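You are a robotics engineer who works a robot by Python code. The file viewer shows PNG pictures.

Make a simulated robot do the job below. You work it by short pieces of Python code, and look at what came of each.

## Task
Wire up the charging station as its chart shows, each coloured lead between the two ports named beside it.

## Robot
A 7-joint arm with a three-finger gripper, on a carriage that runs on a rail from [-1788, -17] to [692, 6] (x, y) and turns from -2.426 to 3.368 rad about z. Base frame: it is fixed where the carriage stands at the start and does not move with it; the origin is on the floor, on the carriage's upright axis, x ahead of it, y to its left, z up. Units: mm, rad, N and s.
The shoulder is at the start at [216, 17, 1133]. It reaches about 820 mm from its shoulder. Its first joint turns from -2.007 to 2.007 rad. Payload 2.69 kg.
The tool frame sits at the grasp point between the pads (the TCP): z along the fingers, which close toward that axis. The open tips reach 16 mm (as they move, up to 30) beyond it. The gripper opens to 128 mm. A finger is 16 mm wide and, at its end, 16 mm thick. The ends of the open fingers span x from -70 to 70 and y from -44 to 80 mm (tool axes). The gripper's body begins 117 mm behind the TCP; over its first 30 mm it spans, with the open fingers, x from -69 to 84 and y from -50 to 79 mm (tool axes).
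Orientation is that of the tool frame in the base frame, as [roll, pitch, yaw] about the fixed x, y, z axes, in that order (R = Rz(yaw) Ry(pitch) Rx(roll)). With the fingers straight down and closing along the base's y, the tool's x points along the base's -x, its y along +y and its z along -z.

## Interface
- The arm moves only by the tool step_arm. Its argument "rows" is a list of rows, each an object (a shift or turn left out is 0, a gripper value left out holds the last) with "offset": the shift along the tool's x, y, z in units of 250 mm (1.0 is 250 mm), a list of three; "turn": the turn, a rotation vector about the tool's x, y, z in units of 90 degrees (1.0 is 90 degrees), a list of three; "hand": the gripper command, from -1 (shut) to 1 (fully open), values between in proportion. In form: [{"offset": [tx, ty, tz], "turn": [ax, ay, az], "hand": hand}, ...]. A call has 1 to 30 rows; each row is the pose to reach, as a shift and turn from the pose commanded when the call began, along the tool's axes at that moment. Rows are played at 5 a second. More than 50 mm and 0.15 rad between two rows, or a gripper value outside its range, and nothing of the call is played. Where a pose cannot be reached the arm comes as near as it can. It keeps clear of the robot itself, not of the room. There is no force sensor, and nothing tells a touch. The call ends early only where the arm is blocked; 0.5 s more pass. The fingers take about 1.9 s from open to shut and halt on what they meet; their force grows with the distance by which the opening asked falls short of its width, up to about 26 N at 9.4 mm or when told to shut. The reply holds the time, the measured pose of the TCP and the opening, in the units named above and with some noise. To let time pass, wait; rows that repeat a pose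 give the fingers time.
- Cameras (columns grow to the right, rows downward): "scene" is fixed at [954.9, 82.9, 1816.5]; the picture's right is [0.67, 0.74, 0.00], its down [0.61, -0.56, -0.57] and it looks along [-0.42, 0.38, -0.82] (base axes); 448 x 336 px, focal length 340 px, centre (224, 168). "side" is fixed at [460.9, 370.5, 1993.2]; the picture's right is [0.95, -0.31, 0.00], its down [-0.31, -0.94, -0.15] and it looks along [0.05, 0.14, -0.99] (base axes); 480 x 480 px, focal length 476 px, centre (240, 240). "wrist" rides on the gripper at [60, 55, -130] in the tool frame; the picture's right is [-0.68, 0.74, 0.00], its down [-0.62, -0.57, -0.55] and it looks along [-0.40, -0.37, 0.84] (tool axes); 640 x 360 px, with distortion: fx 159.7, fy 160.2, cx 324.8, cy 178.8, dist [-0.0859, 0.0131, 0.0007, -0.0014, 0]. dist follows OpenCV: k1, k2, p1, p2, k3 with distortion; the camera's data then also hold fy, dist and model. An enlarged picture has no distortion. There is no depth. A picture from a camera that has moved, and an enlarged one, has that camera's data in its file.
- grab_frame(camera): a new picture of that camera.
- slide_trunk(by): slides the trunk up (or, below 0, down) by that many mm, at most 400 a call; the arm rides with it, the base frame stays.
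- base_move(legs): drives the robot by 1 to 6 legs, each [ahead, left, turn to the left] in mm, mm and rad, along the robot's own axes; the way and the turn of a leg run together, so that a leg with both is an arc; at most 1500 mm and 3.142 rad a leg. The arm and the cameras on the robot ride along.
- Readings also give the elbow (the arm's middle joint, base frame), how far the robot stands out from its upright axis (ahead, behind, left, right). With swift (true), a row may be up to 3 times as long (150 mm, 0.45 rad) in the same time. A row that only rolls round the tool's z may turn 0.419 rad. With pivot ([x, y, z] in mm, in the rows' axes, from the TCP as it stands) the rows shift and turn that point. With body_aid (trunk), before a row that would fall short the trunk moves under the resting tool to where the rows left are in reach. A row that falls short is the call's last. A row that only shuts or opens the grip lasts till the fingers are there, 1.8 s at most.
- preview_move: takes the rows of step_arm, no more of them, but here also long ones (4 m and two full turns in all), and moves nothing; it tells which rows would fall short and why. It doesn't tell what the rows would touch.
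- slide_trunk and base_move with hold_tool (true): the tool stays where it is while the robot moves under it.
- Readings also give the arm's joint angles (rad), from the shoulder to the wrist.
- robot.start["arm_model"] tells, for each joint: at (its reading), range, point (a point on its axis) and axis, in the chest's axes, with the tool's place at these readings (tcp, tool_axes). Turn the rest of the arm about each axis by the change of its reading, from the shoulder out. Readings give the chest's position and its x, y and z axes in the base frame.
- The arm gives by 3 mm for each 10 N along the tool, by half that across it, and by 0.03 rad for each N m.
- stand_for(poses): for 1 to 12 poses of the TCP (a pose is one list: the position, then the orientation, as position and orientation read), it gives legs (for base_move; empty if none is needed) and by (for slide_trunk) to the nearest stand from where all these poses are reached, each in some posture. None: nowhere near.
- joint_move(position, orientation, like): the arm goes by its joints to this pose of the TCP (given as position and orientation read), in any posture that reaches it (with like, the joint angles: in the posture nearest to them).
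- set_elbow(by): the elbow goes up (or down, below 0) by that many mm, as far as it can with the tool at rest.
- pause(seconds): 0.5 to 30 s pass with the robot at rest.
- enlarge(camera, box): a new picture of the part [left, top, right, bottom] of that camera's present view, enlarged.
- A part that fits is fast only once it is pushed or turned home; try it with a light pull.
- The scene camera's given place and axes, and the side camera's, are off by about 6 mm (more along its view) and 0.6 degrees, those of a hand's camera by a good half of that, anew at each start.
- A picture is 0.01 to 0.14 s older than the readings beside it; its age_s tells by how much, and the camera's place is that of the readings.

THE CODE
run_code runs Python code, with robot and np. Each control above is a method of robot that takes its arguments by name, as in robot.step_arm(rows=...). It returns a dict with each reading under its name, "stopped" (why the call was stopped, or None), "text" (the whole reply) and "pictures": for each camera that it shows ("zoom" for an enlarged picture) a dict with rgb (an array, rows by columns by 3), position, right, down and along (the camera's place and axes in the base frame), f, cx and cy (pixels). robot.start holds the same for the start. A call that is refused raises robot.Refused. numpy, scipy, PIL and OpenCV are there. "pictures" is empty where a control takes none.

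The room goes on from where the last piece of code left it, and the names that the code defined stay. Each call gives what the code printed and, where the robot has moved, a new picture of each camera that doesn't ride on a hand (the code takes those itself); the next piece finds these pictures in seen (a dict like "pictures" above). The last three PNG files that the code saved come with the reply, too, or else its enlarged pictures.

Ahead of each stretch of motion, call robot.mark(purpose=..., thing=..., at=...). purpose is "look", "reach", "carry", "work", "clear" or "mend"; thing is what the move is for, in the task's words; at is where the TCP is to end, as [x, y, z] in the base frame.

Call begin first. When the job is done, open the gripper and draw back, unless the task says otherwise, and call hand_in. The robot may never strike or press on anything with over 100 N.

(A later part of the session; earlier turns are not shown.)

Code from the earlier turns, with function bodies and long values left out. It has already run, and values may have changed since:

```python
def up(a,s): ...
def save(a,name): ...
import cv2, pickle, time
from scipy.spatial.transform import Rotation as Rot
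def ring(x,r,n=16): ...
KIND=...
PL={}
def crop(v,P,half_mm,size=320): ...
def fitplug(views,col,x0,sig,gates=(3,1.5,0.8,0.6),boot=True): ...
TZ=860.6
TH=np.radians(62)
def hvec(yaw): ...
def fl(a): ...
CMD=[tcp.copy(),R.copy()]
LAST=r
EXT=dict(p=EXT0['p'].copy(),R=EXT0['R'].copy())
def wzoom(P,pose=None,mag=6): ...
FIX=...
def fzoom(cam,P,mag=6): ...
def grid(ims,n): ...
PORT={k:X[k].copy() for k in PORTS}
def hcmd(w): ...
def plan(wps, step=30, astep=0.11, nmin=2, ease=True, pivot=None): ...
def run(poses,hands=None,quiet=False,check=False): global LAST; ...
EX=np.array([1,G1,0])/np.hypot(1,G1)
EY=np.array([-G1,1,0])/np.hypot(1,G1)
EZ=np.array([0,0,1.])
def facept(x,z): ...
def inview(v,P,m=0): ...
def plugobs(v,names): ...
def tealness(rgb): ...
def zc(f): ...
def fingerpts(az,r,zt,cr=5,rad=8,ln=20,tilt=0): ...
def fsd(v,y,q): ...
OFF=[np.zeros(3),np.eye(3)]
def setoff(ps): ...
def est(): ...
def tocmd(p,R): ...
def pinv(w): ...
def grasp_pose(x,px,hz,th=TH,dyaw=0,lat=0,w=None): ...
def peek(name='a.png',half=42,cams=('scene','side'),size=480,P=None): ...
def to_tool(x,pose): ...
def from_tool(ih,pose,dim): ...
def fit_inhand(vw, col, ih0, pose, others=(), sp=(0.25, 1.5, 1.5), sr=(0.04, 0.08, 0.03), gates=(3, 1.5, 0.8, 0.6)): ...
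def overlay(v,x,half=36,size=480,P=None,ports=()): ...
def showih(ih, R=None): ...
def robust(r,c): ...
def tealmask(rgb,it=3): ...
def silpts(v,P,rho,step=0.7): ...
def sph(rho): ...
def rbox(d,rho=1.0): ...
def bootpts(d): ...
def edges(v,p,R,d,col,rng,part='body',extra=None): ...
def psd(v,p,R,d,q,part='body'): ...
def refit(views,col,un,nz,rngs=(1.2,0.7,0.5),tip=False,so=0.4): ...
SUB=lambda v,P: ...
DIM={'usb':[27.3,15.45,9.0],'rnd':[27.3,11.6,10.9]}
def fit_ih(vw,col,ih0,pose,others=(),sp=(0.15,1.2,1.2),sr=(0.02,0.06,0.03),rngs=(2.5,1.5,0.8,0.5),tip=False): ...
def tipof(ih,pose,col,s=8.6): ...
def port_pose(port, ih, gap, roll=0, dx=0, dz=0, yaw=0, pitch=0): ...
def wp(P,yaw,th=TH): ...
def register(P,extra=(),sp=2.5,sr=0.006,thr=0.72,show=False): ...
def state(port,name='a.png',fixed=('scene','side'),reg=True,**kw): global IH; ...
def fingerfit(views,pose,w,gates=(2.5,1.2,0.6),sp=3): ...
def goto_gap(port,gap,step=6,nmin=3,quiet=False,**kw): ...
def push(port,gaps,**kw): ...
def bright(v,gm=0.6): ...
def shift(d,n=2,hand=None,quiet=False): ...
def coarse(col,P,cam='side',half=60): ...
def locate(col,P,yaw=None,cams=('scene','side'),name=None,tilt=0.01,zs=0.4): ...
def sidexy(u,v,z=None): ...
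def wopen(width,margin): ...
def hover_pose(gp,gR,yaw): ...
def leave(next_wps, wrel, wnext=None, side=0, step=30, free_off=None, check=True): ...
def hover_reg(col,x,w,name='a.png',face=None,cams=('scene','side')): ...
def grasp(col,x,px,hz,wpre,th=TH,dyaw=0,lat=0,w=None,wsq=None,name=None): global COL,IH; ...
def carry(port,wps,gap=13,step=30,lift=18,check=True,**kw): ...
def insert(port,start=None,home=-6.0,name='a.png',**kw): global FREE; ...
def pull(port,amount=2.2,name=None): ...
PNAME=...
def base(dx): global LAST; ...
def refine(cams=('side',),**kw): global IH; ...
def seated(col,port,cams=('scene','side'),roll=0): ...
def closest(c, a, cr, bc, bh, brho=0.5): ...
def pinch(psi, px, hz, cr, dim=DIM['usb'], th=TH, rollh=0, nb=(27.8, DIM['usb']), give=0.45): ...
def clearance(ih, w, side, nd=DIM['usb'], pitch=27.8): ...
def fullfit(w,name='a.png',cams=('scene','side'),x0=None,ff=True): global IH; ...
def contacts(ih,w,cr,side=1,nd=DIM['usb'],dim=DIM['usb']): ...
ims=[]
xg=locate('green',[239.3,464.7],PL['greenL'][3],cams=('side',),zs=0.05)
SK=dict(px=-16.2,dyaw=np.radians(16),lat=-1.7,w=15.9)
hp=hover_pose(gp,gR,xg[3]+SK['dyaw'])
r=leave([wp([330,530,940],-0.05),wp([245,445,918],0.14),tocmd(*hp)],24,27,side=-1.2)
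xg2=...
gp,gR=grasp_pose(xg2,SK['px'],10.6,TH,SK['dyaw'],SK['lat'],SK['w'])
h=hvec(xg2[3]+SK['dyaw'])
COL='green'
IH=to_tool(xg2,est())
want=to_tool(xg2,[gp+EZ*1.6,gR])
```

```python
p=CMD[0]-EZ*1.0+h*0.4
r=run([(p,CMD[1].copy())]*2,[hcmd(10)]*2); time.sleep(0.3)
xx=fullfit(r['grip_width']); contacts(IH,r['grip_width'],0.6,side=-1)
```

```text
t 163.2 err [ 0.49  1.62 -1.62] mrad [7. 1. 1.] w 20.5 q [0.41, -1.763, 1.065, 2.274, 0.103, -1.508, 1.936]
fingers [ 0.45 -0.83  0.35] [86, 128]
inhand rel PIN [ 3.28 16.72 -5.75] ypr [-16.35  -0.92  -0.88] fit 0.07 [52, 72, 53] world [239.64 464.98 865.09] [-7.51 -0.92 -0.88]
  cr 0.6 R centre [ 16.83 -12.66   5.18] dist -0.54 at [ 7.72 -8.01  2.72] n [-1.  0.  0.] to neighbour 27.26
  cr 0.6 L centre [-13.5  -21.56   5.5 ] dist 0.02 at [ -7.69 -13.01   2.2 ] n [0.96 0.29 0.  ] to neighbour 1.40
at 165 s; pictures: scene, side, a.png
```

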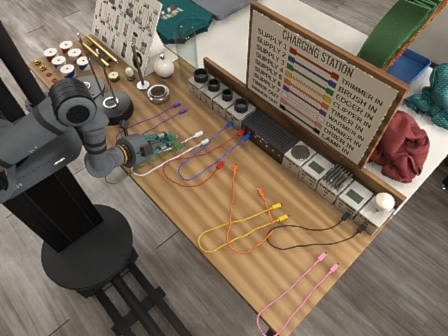

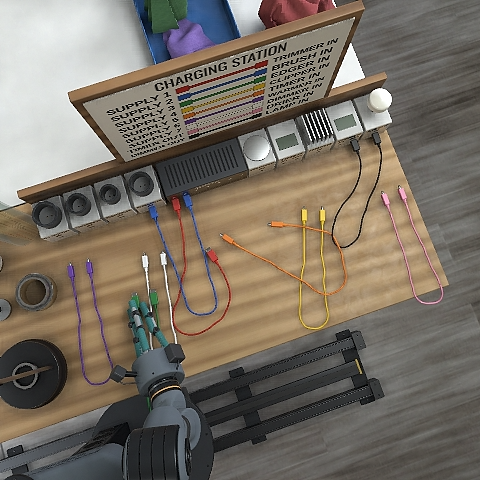

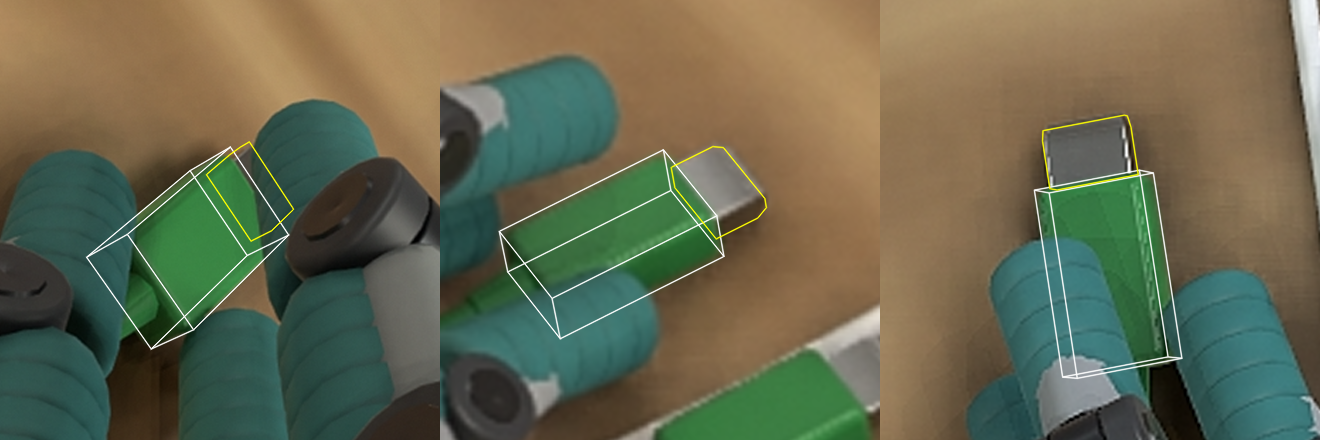

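```python
OFF[0]=np.array([-1.8,0.,0.])
robot.mark(purpose='carry',thing='green lead, first plug, to SUPPLY 3',at=fl(port_pose('S3',IH,0)[0]))
def tipnow(port):
    d=tipof(IH,est(),COL)-PORT[port]; print('tip: side %.2f up %.2f gap %.2f'%(d@EX,d[2],8.6-d@EY)); return d
if carry('S3',[wp([280,485,935],0.16),wp([400,560,950],0.24),wp([455,595,922],0.29)],gap=14,step=25):
    register(PORT['S3']); xx=fullfit(LAST['grip_width'],ff=False); tipnow('S3'); contacts(IH,LAST['grip_width'],0.6,side=-1)
```

```text
t 169.0 err [0.23 1.01 0.24] mrad [ 1. -3.  2.] w 20.0 q [-0.216, -0.609, 1.262, 1.223, -1.189, -1.03, 2.601]
reg 6 of 6 shift [ 1.74 -0.14  0.73] OFF [-0.06 -0.14  0.73] [ 4. -2.  4.] med 0.04 sd [0.34 0.58 0.52]
inhand rel PIN [ 2.98 16.41 -5.67] ypr [-15.39  -0.12   0.44] fit 0.07 [53, 35, 35] world [457.78 638.82 886.83] [1.72 0.82 1.05]
tip: side 1.18 up 1.11 gap 14.56
  cr 0.6 R centre [ 16.47 -12.49   5.77] dist -0.76 at [ 7.72 -7.68  3.12] n [-1.  0.  0.] to neighbour 27.04
  cr 0.6 L centre [-13.59 -20.76   5.52] dist -0.28 at [ -7.69 -12.99   2.35] n [0.97 0.26 0.  ] to neighbour 0.53
at 170 s; pictures: scene, side, a.png
```

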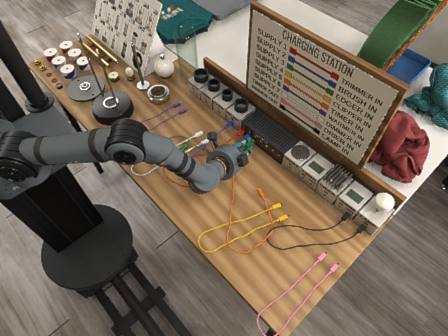

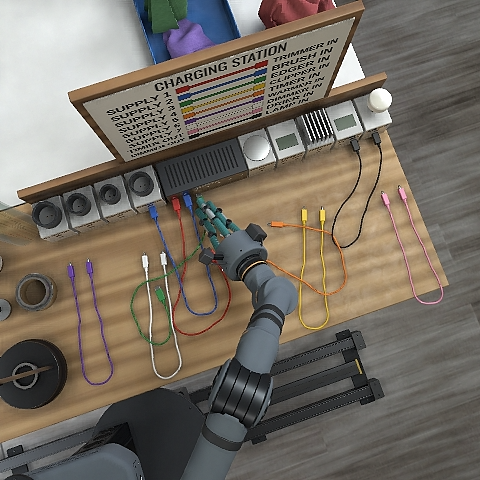

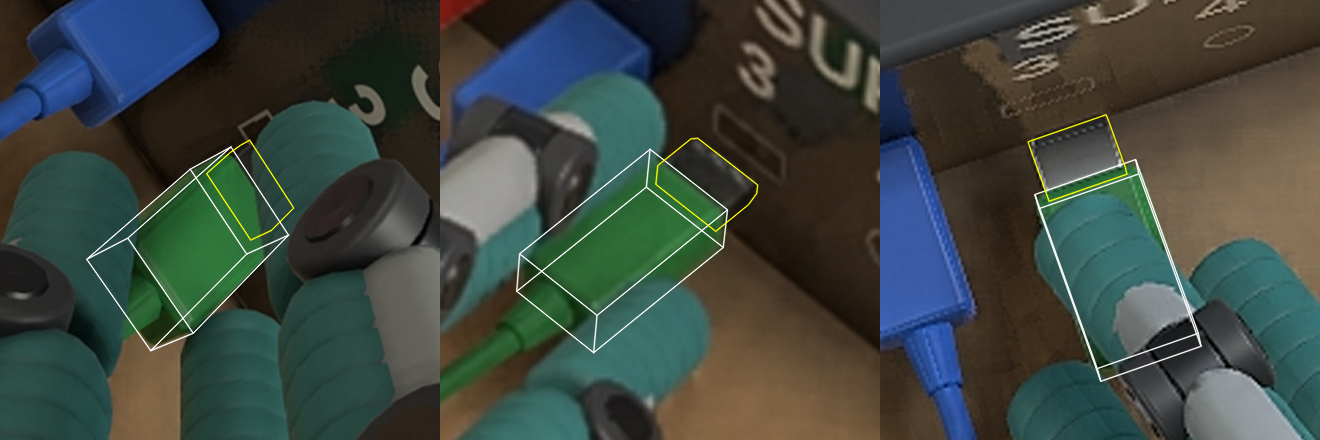

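```python
gp_=insert('S3',dx=-0.2,dz=-0.1,yaw=np.radians(0.5),name=None)
xx=fullfit(LAST['grip_width'],ff=False); d=tipnow('S3')
if 8.6-d@EY<0.7: print('after pull',pull('S3',amount=1.8))
```

```text
t 171.8 err [-0.39 -1.59 -0.53] mrad [-5.  0.  2.] w 20.0 q [-0.241, -0.606, 1.255, 1.218, -1.21, -0.984, 2.608]
reg 6 of 6 shift [ 0.15 -3.36 -0.35] OFF [ 0.09 -3.5   0.38] [3. 0. 3.] med 0.04 sd [0.3  0.53 0.48]
inhand rel PIN [ 2.95 16.53 -5.35] ypr [-15.42   0.16   1.  ] fit 0.07 [52]
tip-port: side -0.19 up -0.03; body gap 6.27; ypr [0.46 0.26 0.7 ]
t 173.8 err [ 0.82 -3.79  0.77] mrad [-9.  1.  4.] w 20.0 q [-0.267, -0.581, 1.264, 1.187, -1.236, -0.979, 2.641]
reg 6 of 6 shift [0.31 0.21 0.29] OFF [ 0.43 -5.99  0.66] [2. 1. 4.] med 0.06 sd [0.27 0.52 0.46]
inhand rel PIN [ 2.92 16.53 -5.31] ypr [-15.43   0.36   1.48] fit 0.07 [51]
tip-port: side 0.07 up 0.33; body gap -0.21; ypr [0.47 0.42 1.21]
inhand rel PIN [ 2.93 16.68 -5.4 ] ypr [-15.45  -0.22   2.65] fit 0.07 [51, 17, 16] world [456.23 653.72 886.12] [ 1.12 -0.16  2.38]
tip: side 0.04 up 0.01 gap -0.36
t 178.1 err [0.43 3.67 0.67] mrad [-1.  0. -2.] w 20.0 q [-0.255, -0.597, 1.26, 1.204, -1.208, -0.979, 2.611]
reg 6 of 6 shift [-0.1  -0.04  0.  ] OFF [0.24 1.63 0.66] [3. 1. 3.] med 0.02 sd [0.27 0.51 0.46]
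inhand rel PIN [ 2.92 16.59 -5.38] ypr [-15.61  -0.63   2.76] fit 0.04 [53]
tip-port: side 0.05 up -0.12; body gap -0.24; ypr [ 0.25 -0.56  2.49]
after pull -0.23616503038138426
at 179 s; pictures: scene, side, a.png
```

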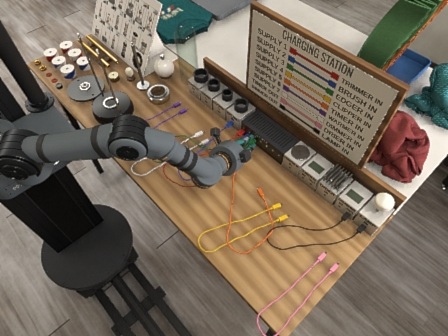

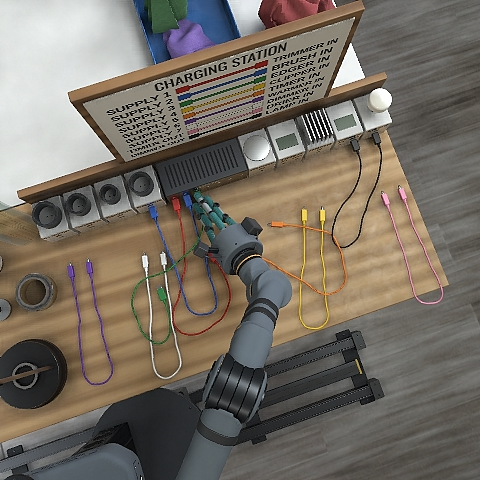

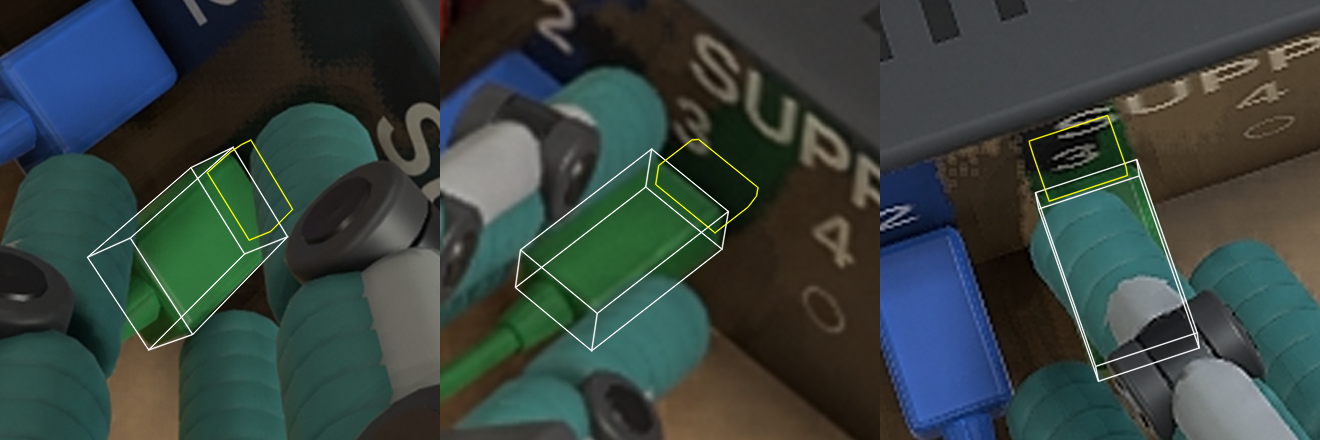

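```python
for th in (52,):
  for psi in (0,-10,-14,-18):
    for px in (-13,-14.5,-16,-17.5):
        o=pinch(np.radians(psi),px,10.9,0.6,dim=DIM['rnd'],th=np.radians(th),give=0.35); o2=pinch(np.radians(psi),px,10.9,0.6,dim=DIM['rnd'],th=np.radians(th),give=0.35,nb=(27.8,DIM['rnd']))
        print(th,psi,px,'s %.1f lat %.1f  angles R %.0f L %.0f  clear usb %.1f rnd %.1f thumb %.1f'%(o['s'],o['lat'],o['aR'],o['aL'],o['clr'],o2['clr'],o['thumb']),o['pR'],o['pL'],o['nR'])
xy=locate('yellow',PL['yellowL'][:3],PL['yellowL'][3],name='a.png')
P=np.array([660,520,TZ+5.]); save(grid([crop(fzoom(c,P),P,80,480)['rgb'] for c in FIX],2),'b.png')
```

```text
52 0 -13 s 26.9 lat 0.0  angles R 0 L 0  clear usb -1.1 rnd 0.6 thumb 1.3 [  5.8  -12.36  10.4 ] [ -5.8  -12.36  10.4 ] [-1.  0. -0.]
52 0 -14.5 s 26.9 lat 0.0  angles R 0 L 0  clear usb -1.1 rnd 0.6 thumb 2.8 [  5.8  -13.15   9.85] [ -5.8  -13.15   9.85] [-1.  0.  0.]
52 0 -16 s 26.9 lat 0.0  angles R 0 L 0  clear usb -1.1 rnd 0.6 thumb 4.3 [  5.8  -13.15   8.67] [ -5.8  -13.15   8.67] [-1.  0.  0.]
52 0 -17.5 s 26.9 lat 0.0  angles R 0 L 0  clear usb -1.1 rnd 0.6 thumb 5.8 [  5.8  -13.15   7.5 ] [ -5.8  -13.15   7.5 ] [-1.  0.  0.]
52 -10 -13 s 28.0 lat -0.6  angles R 27 L 36  clear usb -1.1 rnd -0.1 thumb 0.9 [  5.79 -13.24  10.21] [-5.8  -5.62  6.97] [-0.98  0.17  0.  ]
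52 -10 -14.5 s 27.7 lat -0.7  angles R 20 L 29  clear usb -1.1 rnd 0.1 thumb 2.6 [  5.79 -13.24   9.04] [-5.8  -7.14  6.97] [-0.98  0.17  0.  ]
52 -10 -16 s 27.5 lat -0.9  angles R 12 L 22  clear usb -1.1 rnd 0.4 thumb 4.2 [  5.79 -13.24   7.87] [-5.8  -8.67  6.97] [-0.98  0.17  0.  ]
52 -10 -17.5 s 27.2 lat -1.0  angles R 5 L 15  clear usb -0.8 rnd 1.0 thumb 5.9 [  5.79 -13.24   6.7 ] [ -5.8  -10.19   6.97] [-0.98  0.17  0.  ]
52 -14 -13 s 28.4 lat -0.9  angles R 24 L 37  clear usb -1.1 rnd -0.2 thumb 0.9 [  5.79 -13.27   9.84] [-5.8  -5.    7.23] [-0.97  0.24  0.  ]
52 -14 -14.5 s 28.1 lat -1.1  angles R 17 L 31  clear usb -1.1 rnd 0.2 thumb 2.6 [  5.79 -13.27   8.67] [-5.8  -6.54  7.23] [-0.97  0.24  0.  ]
52 -14 -16 s 27.7 lat -1.3  angles R 10 L 24  clear usb -0.9 rnd 0.8 thumb 4.3 [  5.79 -13.27   7.49] [-5.8  -8.09  7.23] [-0.97  0.24  0.  ]
52 -14 -17.5 s 27.3 lat -1.5  angles R 5 L 18  clear usb 0.2 rnd 1.8 thumb 6.0 [  5.78 -13.27   6.37] [-5.8  -9.64  7.23] [-0.97  0.25  0.  ]
52 -18 -13 s 28.9 lat -1.3  angles R 21 L 38  clear usb -1.1 rnd -0.0 thumb 0.9 [  5.78 -13.3    9.42] [-5.8  -4.38  7.49] [-0.95  0.31  0.  ]
52 -18 -14.5 s 28.4 lat -1.5  angles R 15 L 33  clear usb -1.1 rnd 0.7 thumb 2.7 [  5.78 -13.3    8.25] [-5.8  -5.95  7.49] [-0.95  0.31  0.  ]
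52 -18 -16 s 27.9 lat -1.7  angles R 9 L 27  clear usb 0.1 rnd 1.7 thumb 4.4 [  5.78 -13.3    7.08] [-5.8  -7.53  7.49] [-0.95  0.31  0.  ]
52 -18 -17.5 s 27.4 lat -2.0  angles R 7 L 20  clear usb 1.4 rnd 2.8 thumb 6.2 [  5.75 -13.38   6.91] [-5.8  -9.11  7.49] [-0.89  0.45  0.  ]
yellow at [682.81 537.06 865.83] ypr [-19.24   0.07   1.08] fit 0.09 [92, 86]
at 183 s; pictures: a.png, b.png
```

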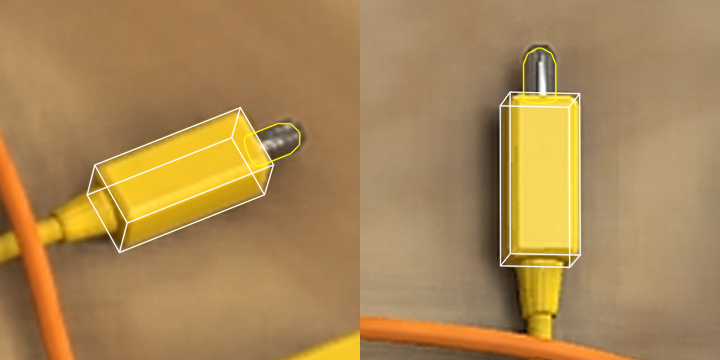

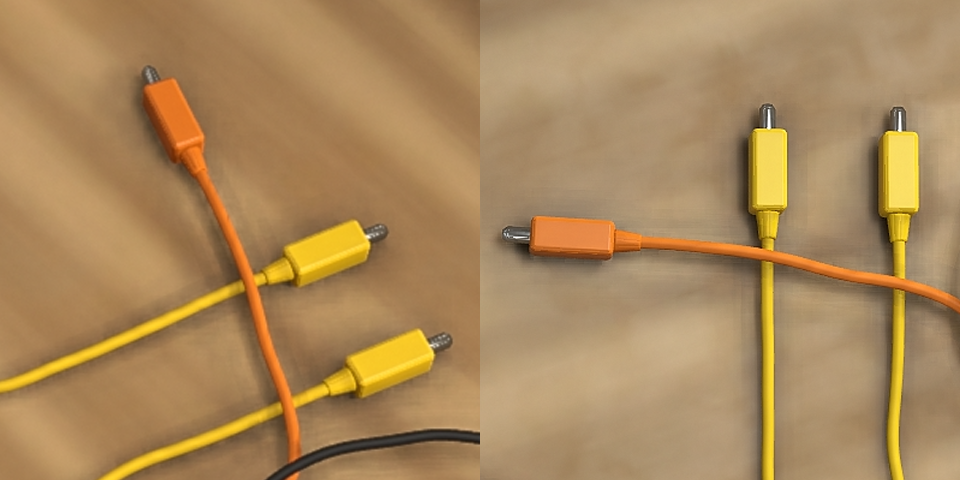

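```python
T2=np.radians(52); xy[4:6]=0; xy[2]=TZ+5.45
SK=dict(px=-17.2,dyaw=np.radians(18),lat=-1.9,w=11.6)
gp,gR=grasp_pose(xy,SK['px'],10.8,T2,SK['dyaw'],SK['lat'],SK['w'])
def hover_pose(gp,gR,yaw):
    d=gR@(EXT['p']-np.array([0,-4,28])); return gp+d/np.linalg.norm(d)*28+EZ*3,gR
hp=hover_pose(gp,gR,0)
OFF[0]=np.array([-1.5,-0.5,0.3]); OFF[1]=Rot.from_rotvec([0.002,0.001,0.003]).as_matrix()
robot.mark(purpose='reach',thing='yellow lead, first plug',at=fl(gp))
p,R=tocmd(*hp)
r=leave([(p+[-182,-2,40],R)],24,22,side=1.2)
if r:
    base(182)
    run(plan([tocmd(*hp)],step=15),check=True)
    xy2=hover_reg('yellow',xy,LAST['grip_width'],face=facept(690,886)); xS3,vs=seated('green','S3')
```

```text
t 185.2 err [-0.52  1.71  0.3 ] mrad [ 2. -2. -1.] w 22.1 q [0.091, -0.944, 0.834, 1.82, -0.925, -0.688, 2.304]
base [203.4    3.2    0.01] read-pred [-5.77  1.48 -0.3 ] t 187.1
preview: every row is in reach
t 189.1 err [-5.42  1.91  0.1 ] mrad [ 1. -2. -1.] w 22.1 q [0.106, -0.977, 0.948, 1.791, -0.792, -0.73, 2.183]
reg 21 of 21 shift [-3.65  1.1   0.96] OFF [-5.15  0.6   1.26] [-2.  0.  6.] med 0.16 sd [0.6  0.25 0.84]
fingers [-0.65 -0.04 -0.53] [95, 157]
plug by wrist - by fixed [-0.23 -0.74  0.  ] yaw -0.11 fit 0.08 [67]
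OFF [-5.8   0.56  0.73]
S3 green front: side -0.05 up -0.16 gap -0.34 ypr [-0.37  1.56 -3.71] fit 0.08 [81, 80]
at 189 s; pictures: scene, side, a.png
```

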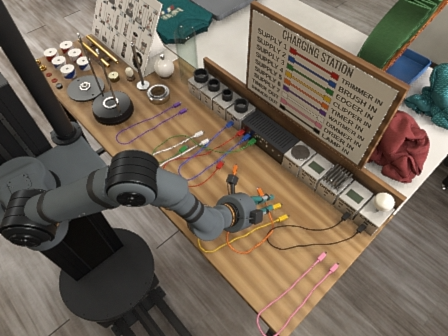

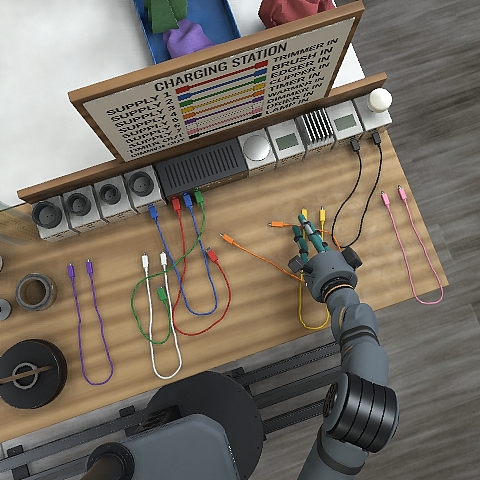

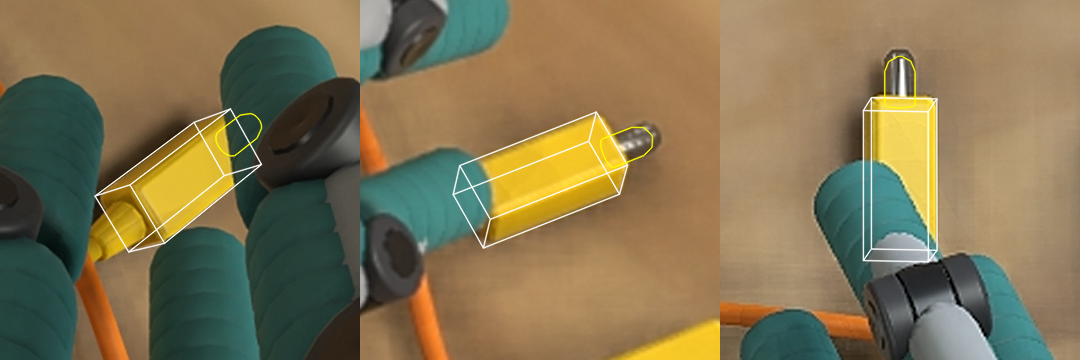

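```python
def skew_grasp(col,x,SK,th,wsq,hz=10.6,bias=(-0.6,0,0.2),side=-1,nd=DIM['usb']):
    global COL,IH
    OFF[0]=OFF[0]+bias
    gp,gR=grasp_pose(x,SK['px'],hz,th,SK['dyaw'],SK['lat'],SK['w']); h=hvec(x[3]+SK['dyaw'])
    run(plan([tocmd(gp+EZ*12-h*2,gR),tocmd(gp+EZ*1.5,gR)],step=9)); time.sleep(0.4)
    COL=col; IH=to_tool(x,est()); xx=fullfit(LAST['grip_width'],x0=x.copy(),name='b.png')
    x2=xx.copy(); x2[3]=x[3]; gp2,_=grasp_pose(x2,SK['px'],hz+xx[2]-x[2],th,SK['dyaw'],SK['lat'],SK['w']); d=gp2-est()[0]; print('still to go',d)
    if np.linalg.norm(d[:2])>2.5 or abs(d[2])>3.5: return None
    p=CMD[0]+d+h*0.3
    ps=([(p+EZ*0.7,CMD[1].copy())] if np.linalg.norm(d[:2])>0.7 else []); hs=[None]*len(ps)
    r=run(ps+[(p,CMD[1].copy())]*2,hs+[hcmd(wsq)]*2); time.sleep(0.3)
    xx=fullfit(r['grip_width']); contacts(IH,r['grip_width'],0.6,side=side,nd=nd,dim=DIM[KIND[col]]); return r
r=skew_grasp('yellow',xy,SK,T2,5)
```

```text
t 190.7 err [-4.37  0.49  1.31] mrad [-2. -2.  6.] w 21.6 q [0.061, -0.913, 1.044, 1.693, -0.819, -0.737, 2.197]
fingers [-0.   -0.87  0.01] [90, 154]
inhand rel PIN [ 3.23 17.64 -0.33] ypr [-19.85  22.24   6.85] fit 0.08 [55, 49, 21] world [682.53 535.94 868.51] [-20.05  12.8    3.38]
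still to go [-0.28 -0.26  0.95]
t 191.3 err [-5.    0.05 -0.84] mrad [-2.  0.  6.] w 15.4 q [0.061, -0.911, 1.045, 1.691, -0.82, -0.737, 2.199]
fingers [ 0.42 -0.35 -1.15] [89, 156]
inhand rel PIN [ 4.55 18.55  0.54] ypr [-16.88  20.16  21.66] fit 0.12 [23, 38, 30] world [684.02 536.64 869.  ] [-17.34  10.57  18.72]
  cr 0.6 R centre [ 10.88 -13.55  10.22] dist -1.50 at [nan nan nan] n [nan nan nan] to neighbour 23.20
  cr 0.6 L centre [-14.31 -20.96   3.14] dist 1.26 at [ -5.68 -13.19  -0.53] n [0.87 0.49 0.  ] to neighbour -0.77
at 193 s; pictures: scene, side, b.png, a.png
```

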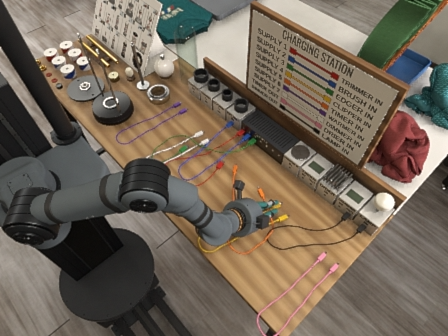

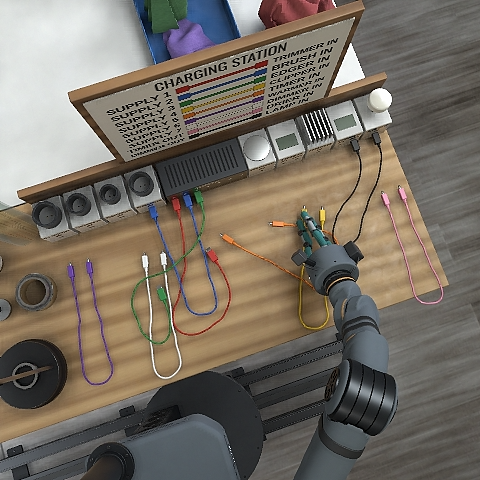

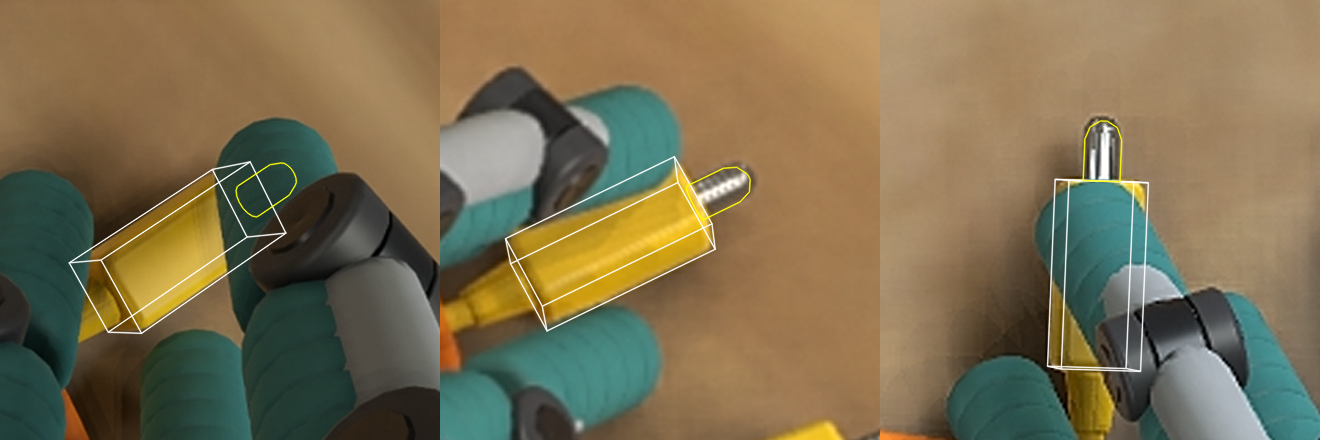

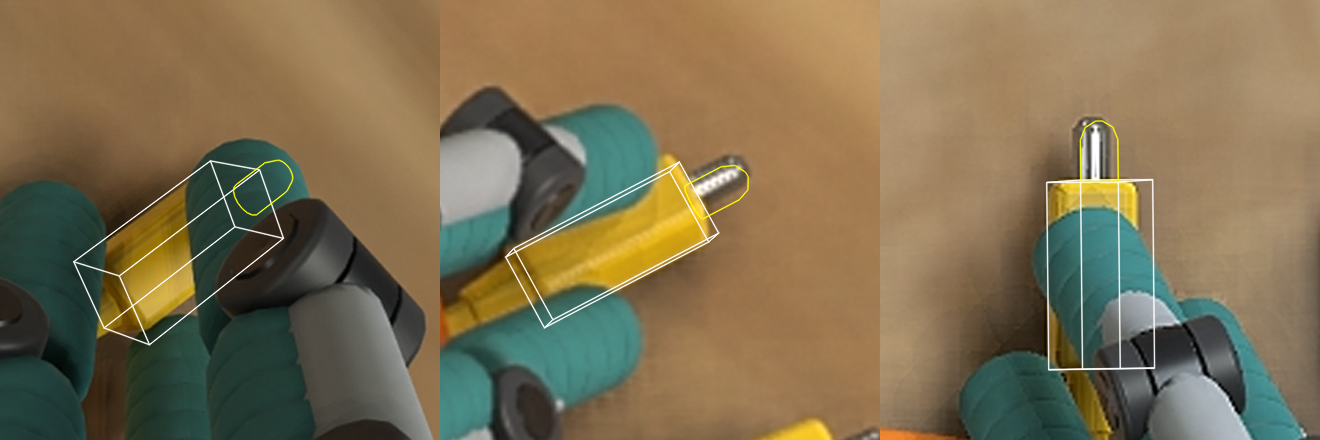

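```python
def tippts(d):
    x=d[0]/2
    if d[1]>14: return np.array([[x+a,sy*5.75,sz*h] for a,h in((0,2.25),(7,2.25),(8.7,1.)) for sy in(-1,1) for sz in(-1,1)])
    return np.vstack([ring(x,2.65),ring(x+6.6,2.65),ring(x+7.9,2.3),ring(x+8.9,1.3),ring(x+9.2,0.3)])
def fullfit(w,name='a.png',cams=('scene','side'),x0=None,ff=True,coarse_=True,sr=(0.03,0.08,0.06),tip=None):
    global IH
    e=est(); P=e[0]+e[1]@IH[0]; fv=[fzoom(c,P) for c in cams]
    if ff:
        y,m=fingerfit(fv,e,w); e=[e[0]+y,e[1]]; setoff(e); print('fingers',y,m)
    vw=wzoom(P,e); x=from_tool(IH,e,DIM[KIND[COL]]) if x0 is None else x0; vs=[SUB(v,P) for v in [vw]+fv]
    if coarse_: x=fitplug(vs,COL,x,[2,2,2,.1,.1,.004,.01,.01,.01],gates=(2.5,1.5))[0]
    IH,er,m=fit_ih(vw,COL,to_tool(x,e),e,fv,sp=(1,1,1),sr=sr,rngs=(1.2,0.8,0.5),tip=KIND[COL]=='rnd' if tip is None else tip); xx=from_tool(IH,e,DIM[KIND[COL]])
    print(showih(IH),'fit %.2f'%er,m,'world',xx[:3],np.degrees(xx[3:6]))
    if name: save(grid([overlay(v,xx,30,440) for v in [vw]+fv],1+len(fv)),name)
    return xx
xx=fullfit(15.4,x0=np.r_[683,536.3,868.3,np.radians([-18,12,3]),DIM['rnd']],coarse_=False); contacts(IH,15.4,0.6,side=-1,dim=DIM['rnd']); print(clearance(IH,15.4,-1))
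```

```text
fingers [0.03 0.1  0.03] [85, 156]
inhand rel PIN [ 3.66 18.73  0.93] ypr [-16.01  20.92   3.55] fit 0.09 [38, 0, 37, 17, 31, 23] world [683.16 537.   869.39] [-16.47  11.29   0.75]
  cr 0.6 R centre [ 14.21 -13.74   6.23] dist -0.91 at [  5.8  -10.04   1.77] n [-1.  0.  0.] to neighbour 24.97
  cr 0.6 L centre [-12.05 -20.74   7.29] dist 0.35 at [ -5.73 -13.11   2.08] n [0.92 0.4  0.  ] to neighbour 0.76
(np.float64(1.35), np.float64(3.54))
at 196 s; pictures: a.png
```

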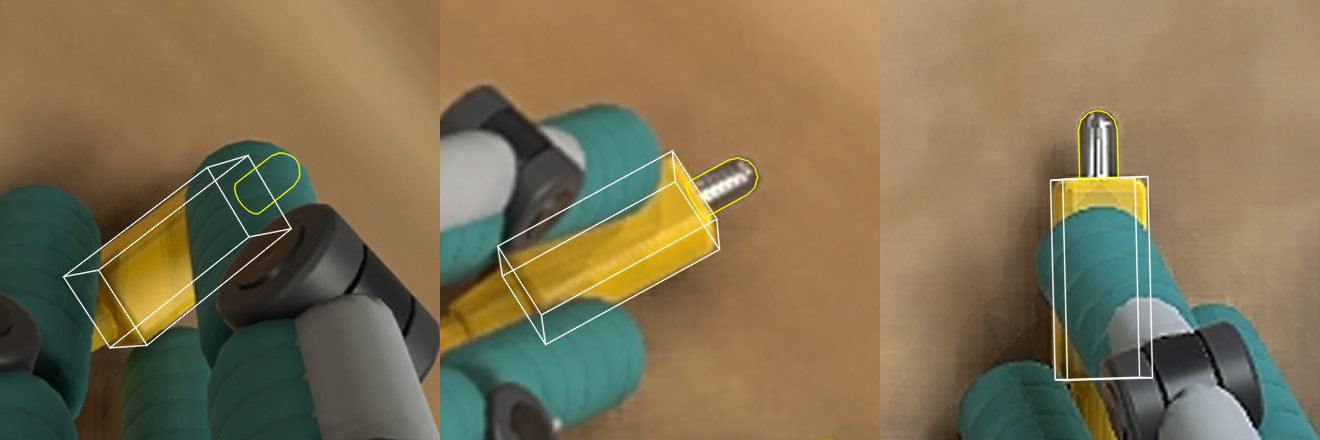

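```python
OFF[0]=OFF[0]+[1.8,0,0.3]
robot.mark(purpose='carry',thing='yellow lead, first plug, to SUPPLY 4',at=fl(port_pose('S4',IH,0)[0]))
T3=np.radians(43)
if carry('S4',[wp([672,562,898],0.05,np.radians(49)),wp([590,585,925],0.2,T3),wp([505,592,915],0.28,T3)],gap=14,step=25,lift=8):
    register(PORT['S4']); xx=fullfit(LAST['grip_width'],ff=False,coarse_=False); tipnow('S4'); contacts(IH,LAST['grip_width'],0.6,side=-1,dim=DIM['rnd'])
```

```text
t 199.7 err [-6.54 -1.29 -0.63] mrad [-3. -4.  9.] w 15.1 q [-0.41, -0.805, 0.888, 1.691, -1.367, -0.485, 2.693]
reg 10 of 10 shift [-1.67 -2.37 -0.17] OFF [-5.82 -2.93 -0.05] [-1. -0. 10.] med 0.06 sd [0.27 0.33 0.46]
inhand rel PIN [ 3.34 17.97  1.09] ypr [-15.87  22.89   3.22] fit 0.05 [35, 0, 0, 1, 12, 10] world [482.13 636.59 886.3 ] [ 1.16  1.96 -0.3 ]
tip: side -2.11 up 1.02 gap 17.08
  cr 0.6 R centre [ 14.17 -12.87   6.23] dist -0.95 at [ 5.8  -9.32  1.65] n [-1.  0.  0.] to neighbour 24.93
  cr 0.6 L centre [-11.86 -19.65   7.63] dist -0.13 at [ -5.75 -13.03   2.27] n [0.95 0.31 0.  ] to neighbour 0.29
at 201 s; pictures: scene, side, a.png
```

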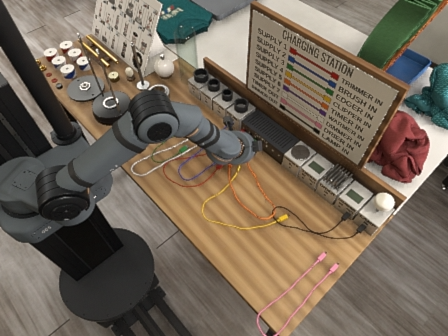

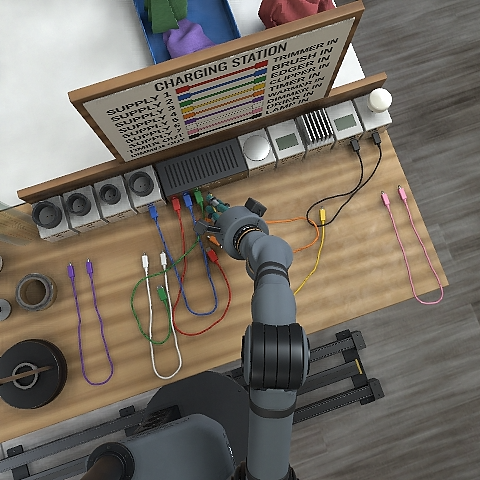

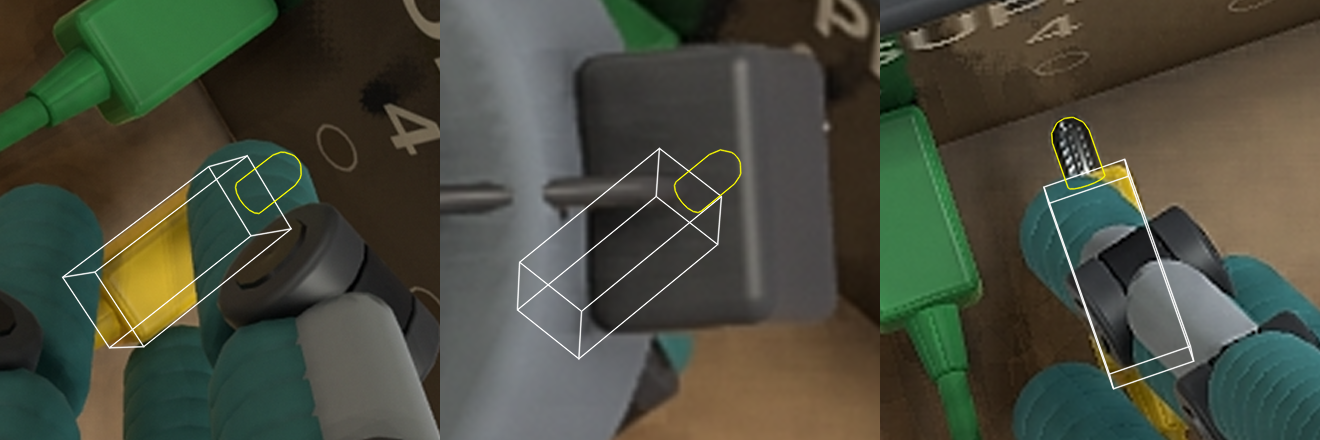

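```python
def insert(port,home=-6.0,name='a.png',cams=(),**kw):
    global FREE
    robot.mark(purpose='work',thing='%s lead, plug into %s'%(COL,PNAME[port]),at=fl(port_pose(port,IH,0,**kw)[0]))
    FREE=[OFF[0].copy(),OFF[1].copy()]
    def look(nm=None):
        if cams:
            register(PORT[port]); fullfit(LAST['grip_width'],name=nm,cams=cams,ff=False,coarse_=False,tip=False); return tipnow(port)
        return state(port,name=nm,sr=(0.02,0.1,0.05))
    g0=8.6-(tipof(IH,est(),COL)-PORT[port])@EY
    gaps=[gg for gg in (14,11.5,9.8) if gg<g0-1]+[8.4,6.5,4.5,3]
    push(port,gaps,**kw); time.sleep(0.3)
    d=look(); gap=8.6-d@EY
    if gap>7.6 or np.hypot(d@EX,d[2])>1.5:
        print('NOT ENTERED'); look('a.png'); return False
    OFF[0]=OFF[0]-EY*(3-home)*0.3
    shift(EY*(3-home),4); time.sleep(0.6)
    d=look(name); return 8.6-d@EY
Rk=Rot.from_matrix(est()[1]@IH[1]).as_euler('ZYX')
gp_=insert('S4',dx=0.4,dz=-0.2,cams=('side',),roll=0)
```

```text
t 202.7 err [-4.83 -3.52 -0.27] mrad [-1. -2.  6.] w 15.1 q [-0.583, -0.592, 0.878, 1.679, -1.522, -0.496, 2.838]
reg 9 of 9 shift [-0.27 -2.52  0.3 ] OFF [-6.09 -5.45  0.24] [-1. -1. 10.] med 0.05 sd [0.22 0.29 0.46]
inhand rel PIN [ 2.93 17.47  2.09] ypr [-16.54  22.28   4.13] fit 0.05 [35, 14] world [483.73 648.01 887.27] [ 0.02 -0.58  0.59]
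tip: side 0.07 up 1.01 gap 5.67
t 205.1 err [-6.22 -6.12  0.23] mrad [-8. -1. 10.] w 15.1 q [-0.62, -0.552, 0.887, 1.653, -1.58, -0.503, 2.896]
reg 6 of 6 shift [ 0.22 -0.71 -0.09] OFF [-5.84 -8.86  0.16] [-2. -2. 11.] med 0.04 sd [0.22 0.37 0.58]
inhand rel PIN [ 2.62 16.83  2.92] ypr [-16.88  22.09   4.64] fit 0.08 [35, 15] world [483.69 653.25 888.19] [-0.21 -0.78  0.89]
tip: side 0.18 up 1.85 gap 0.43
at 206 s; pictures: scene, side, a.png
```

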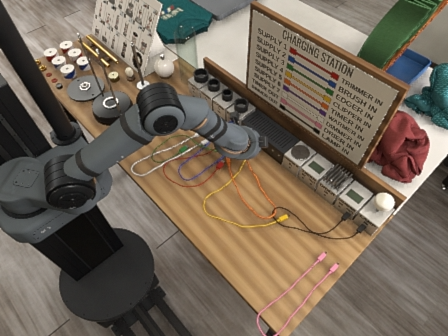

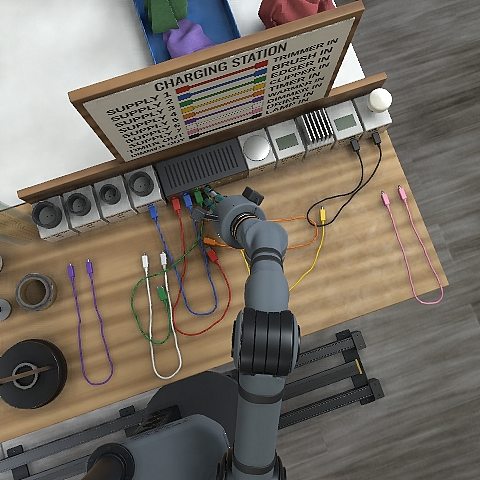

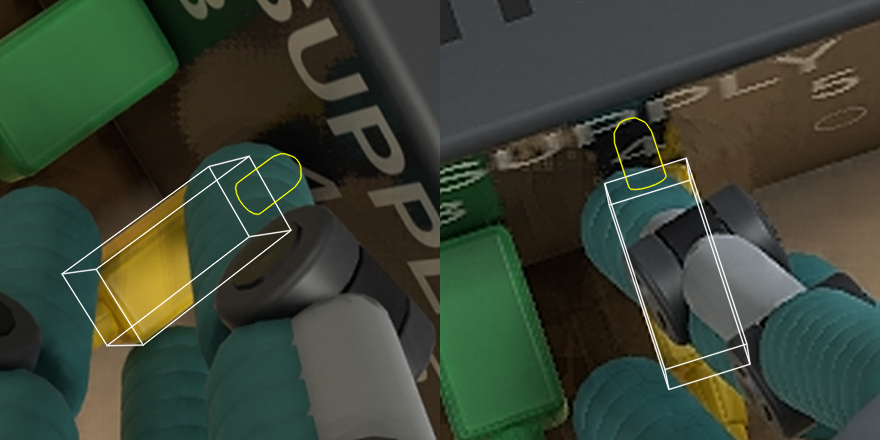

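```python
def pull(port,amount=1.9):
    lag=-(OFF[0]-FREE[0])@EY; s=lag+amount; p0=est()[0]; OFF[0]=OFF[0]+EY*s
    shift(-EY*s,3); time.sleep(0.4); register(PORT[port]); print('hand came back %.2f mm under the pull'%((p0-est()[0])@EY))
pull('S4')
w=robot.grab_frame(camera='wrist')['pictures']['wrist']; save(up(w['rgb'],1.8),'a.png')
P=np.array([560,540,TZ]); save(grid([up(fzoom('side',P,3)['rgb'],1.4),up(fzoom('scene',P,3)['rgb'],1.8)],2),'b.png')
```

```text
t 209.2 err [-6.42  1.41 -0.27] mrad [ 3. -4.  3.] w 15.1 q [-0.592, -0.588, 0.885, 1.667, -1.517, -0.494, 2.834]
reg 6 of 6 shift [ 0.04 -0.2  -0.14] OFF [-5.89 -1.23  0.01] [-2. -2. 10.] med 0.06 sd [0.22 0.38 0.58]
hand came back 0.20 mm under the pull
at 211 s; pictures: scene, side, a.png, b.png
```

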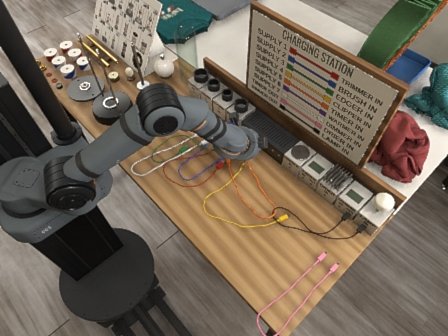

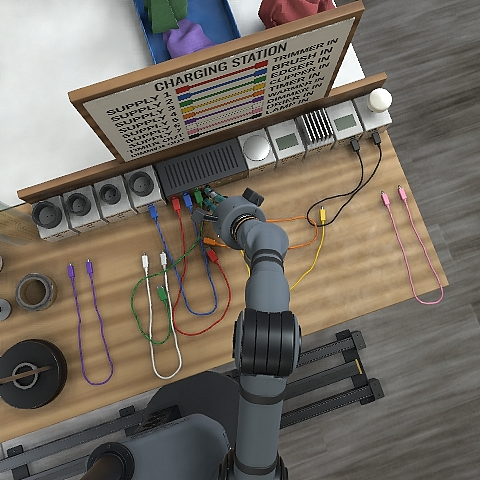

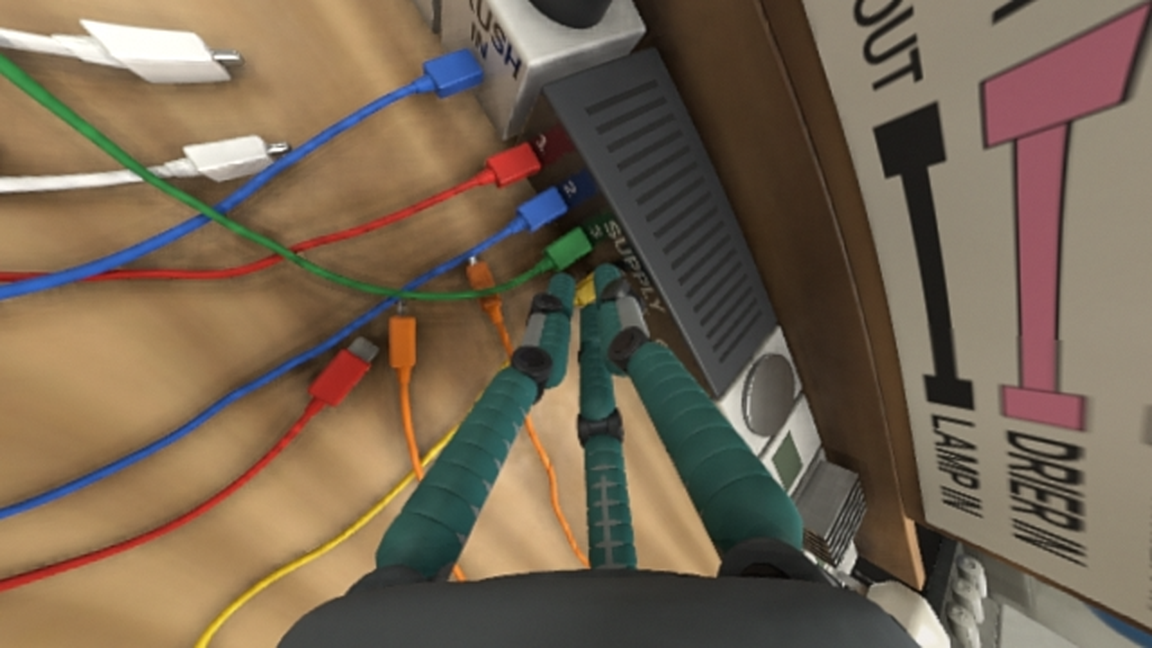

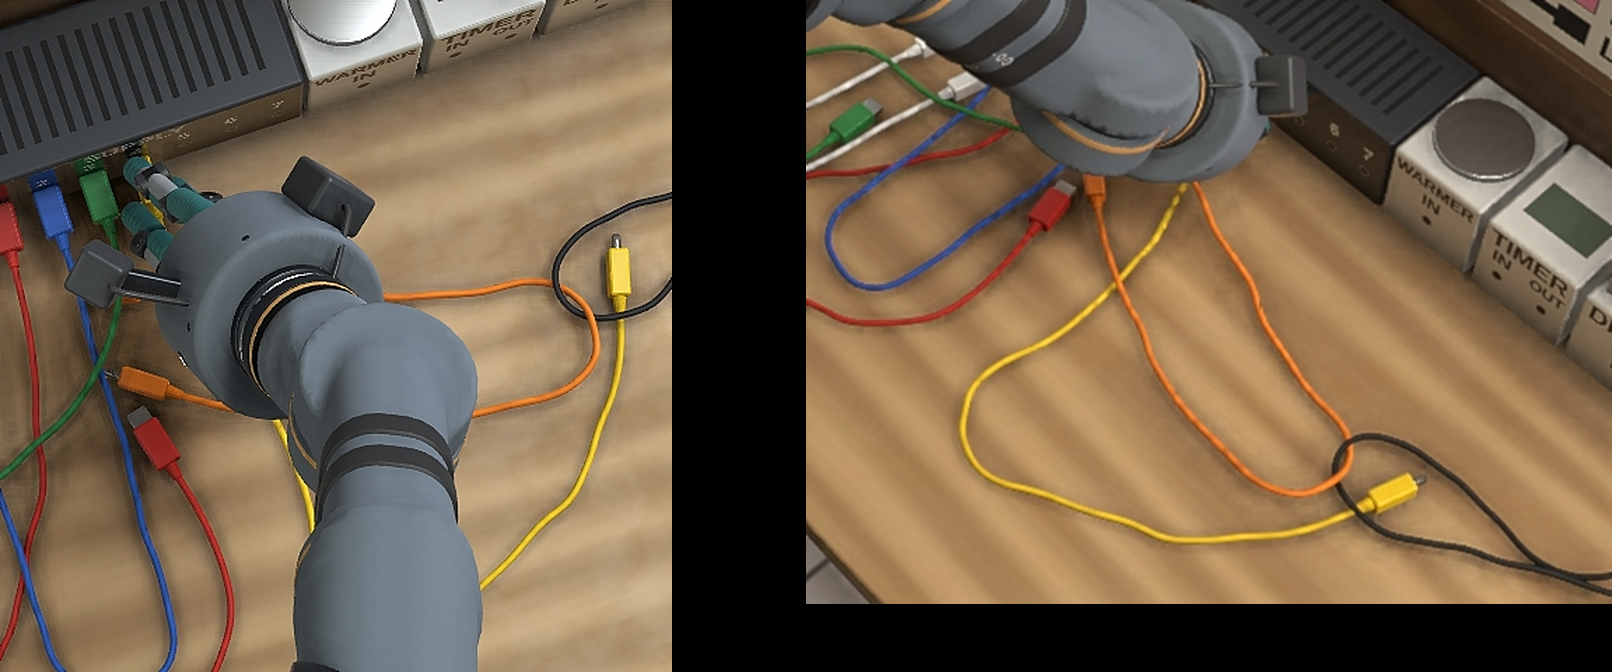

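```python
robot.mark(purpose='reach',thing='orange lead, first plug',at=[500,580,895])
r=leave([wp([385,575,965],0.75,np.radians(50))],19,22,side=1.0)
if r:
    base(160)
    xS4,vs=seated('yellow','S4')
    P=np.array([470,570,TZ+8]); save(grid([crop(fzoom(c,P),P,70,640)['rgb'] for c in FIX],2),'a.png')
```

```text
t 213.8 err [-5.44 -1.34  0.98] mrad [ 0. -5.  4.] w 22.0 q [-0.466, -0.719, 0.698, 1.899, -1.407, -0.89, 2.539]
base [367.     3.     0.01] read-pred [-7.01  0.87 -0.12] t 215.6
S4 yellow front: side -0.01 up 0.37 gap -1.09 ypr [-0.26 -0.37  1.23] fit 0.07 [31, 78]
at 216 s; pictures: scene, side, a.png
```

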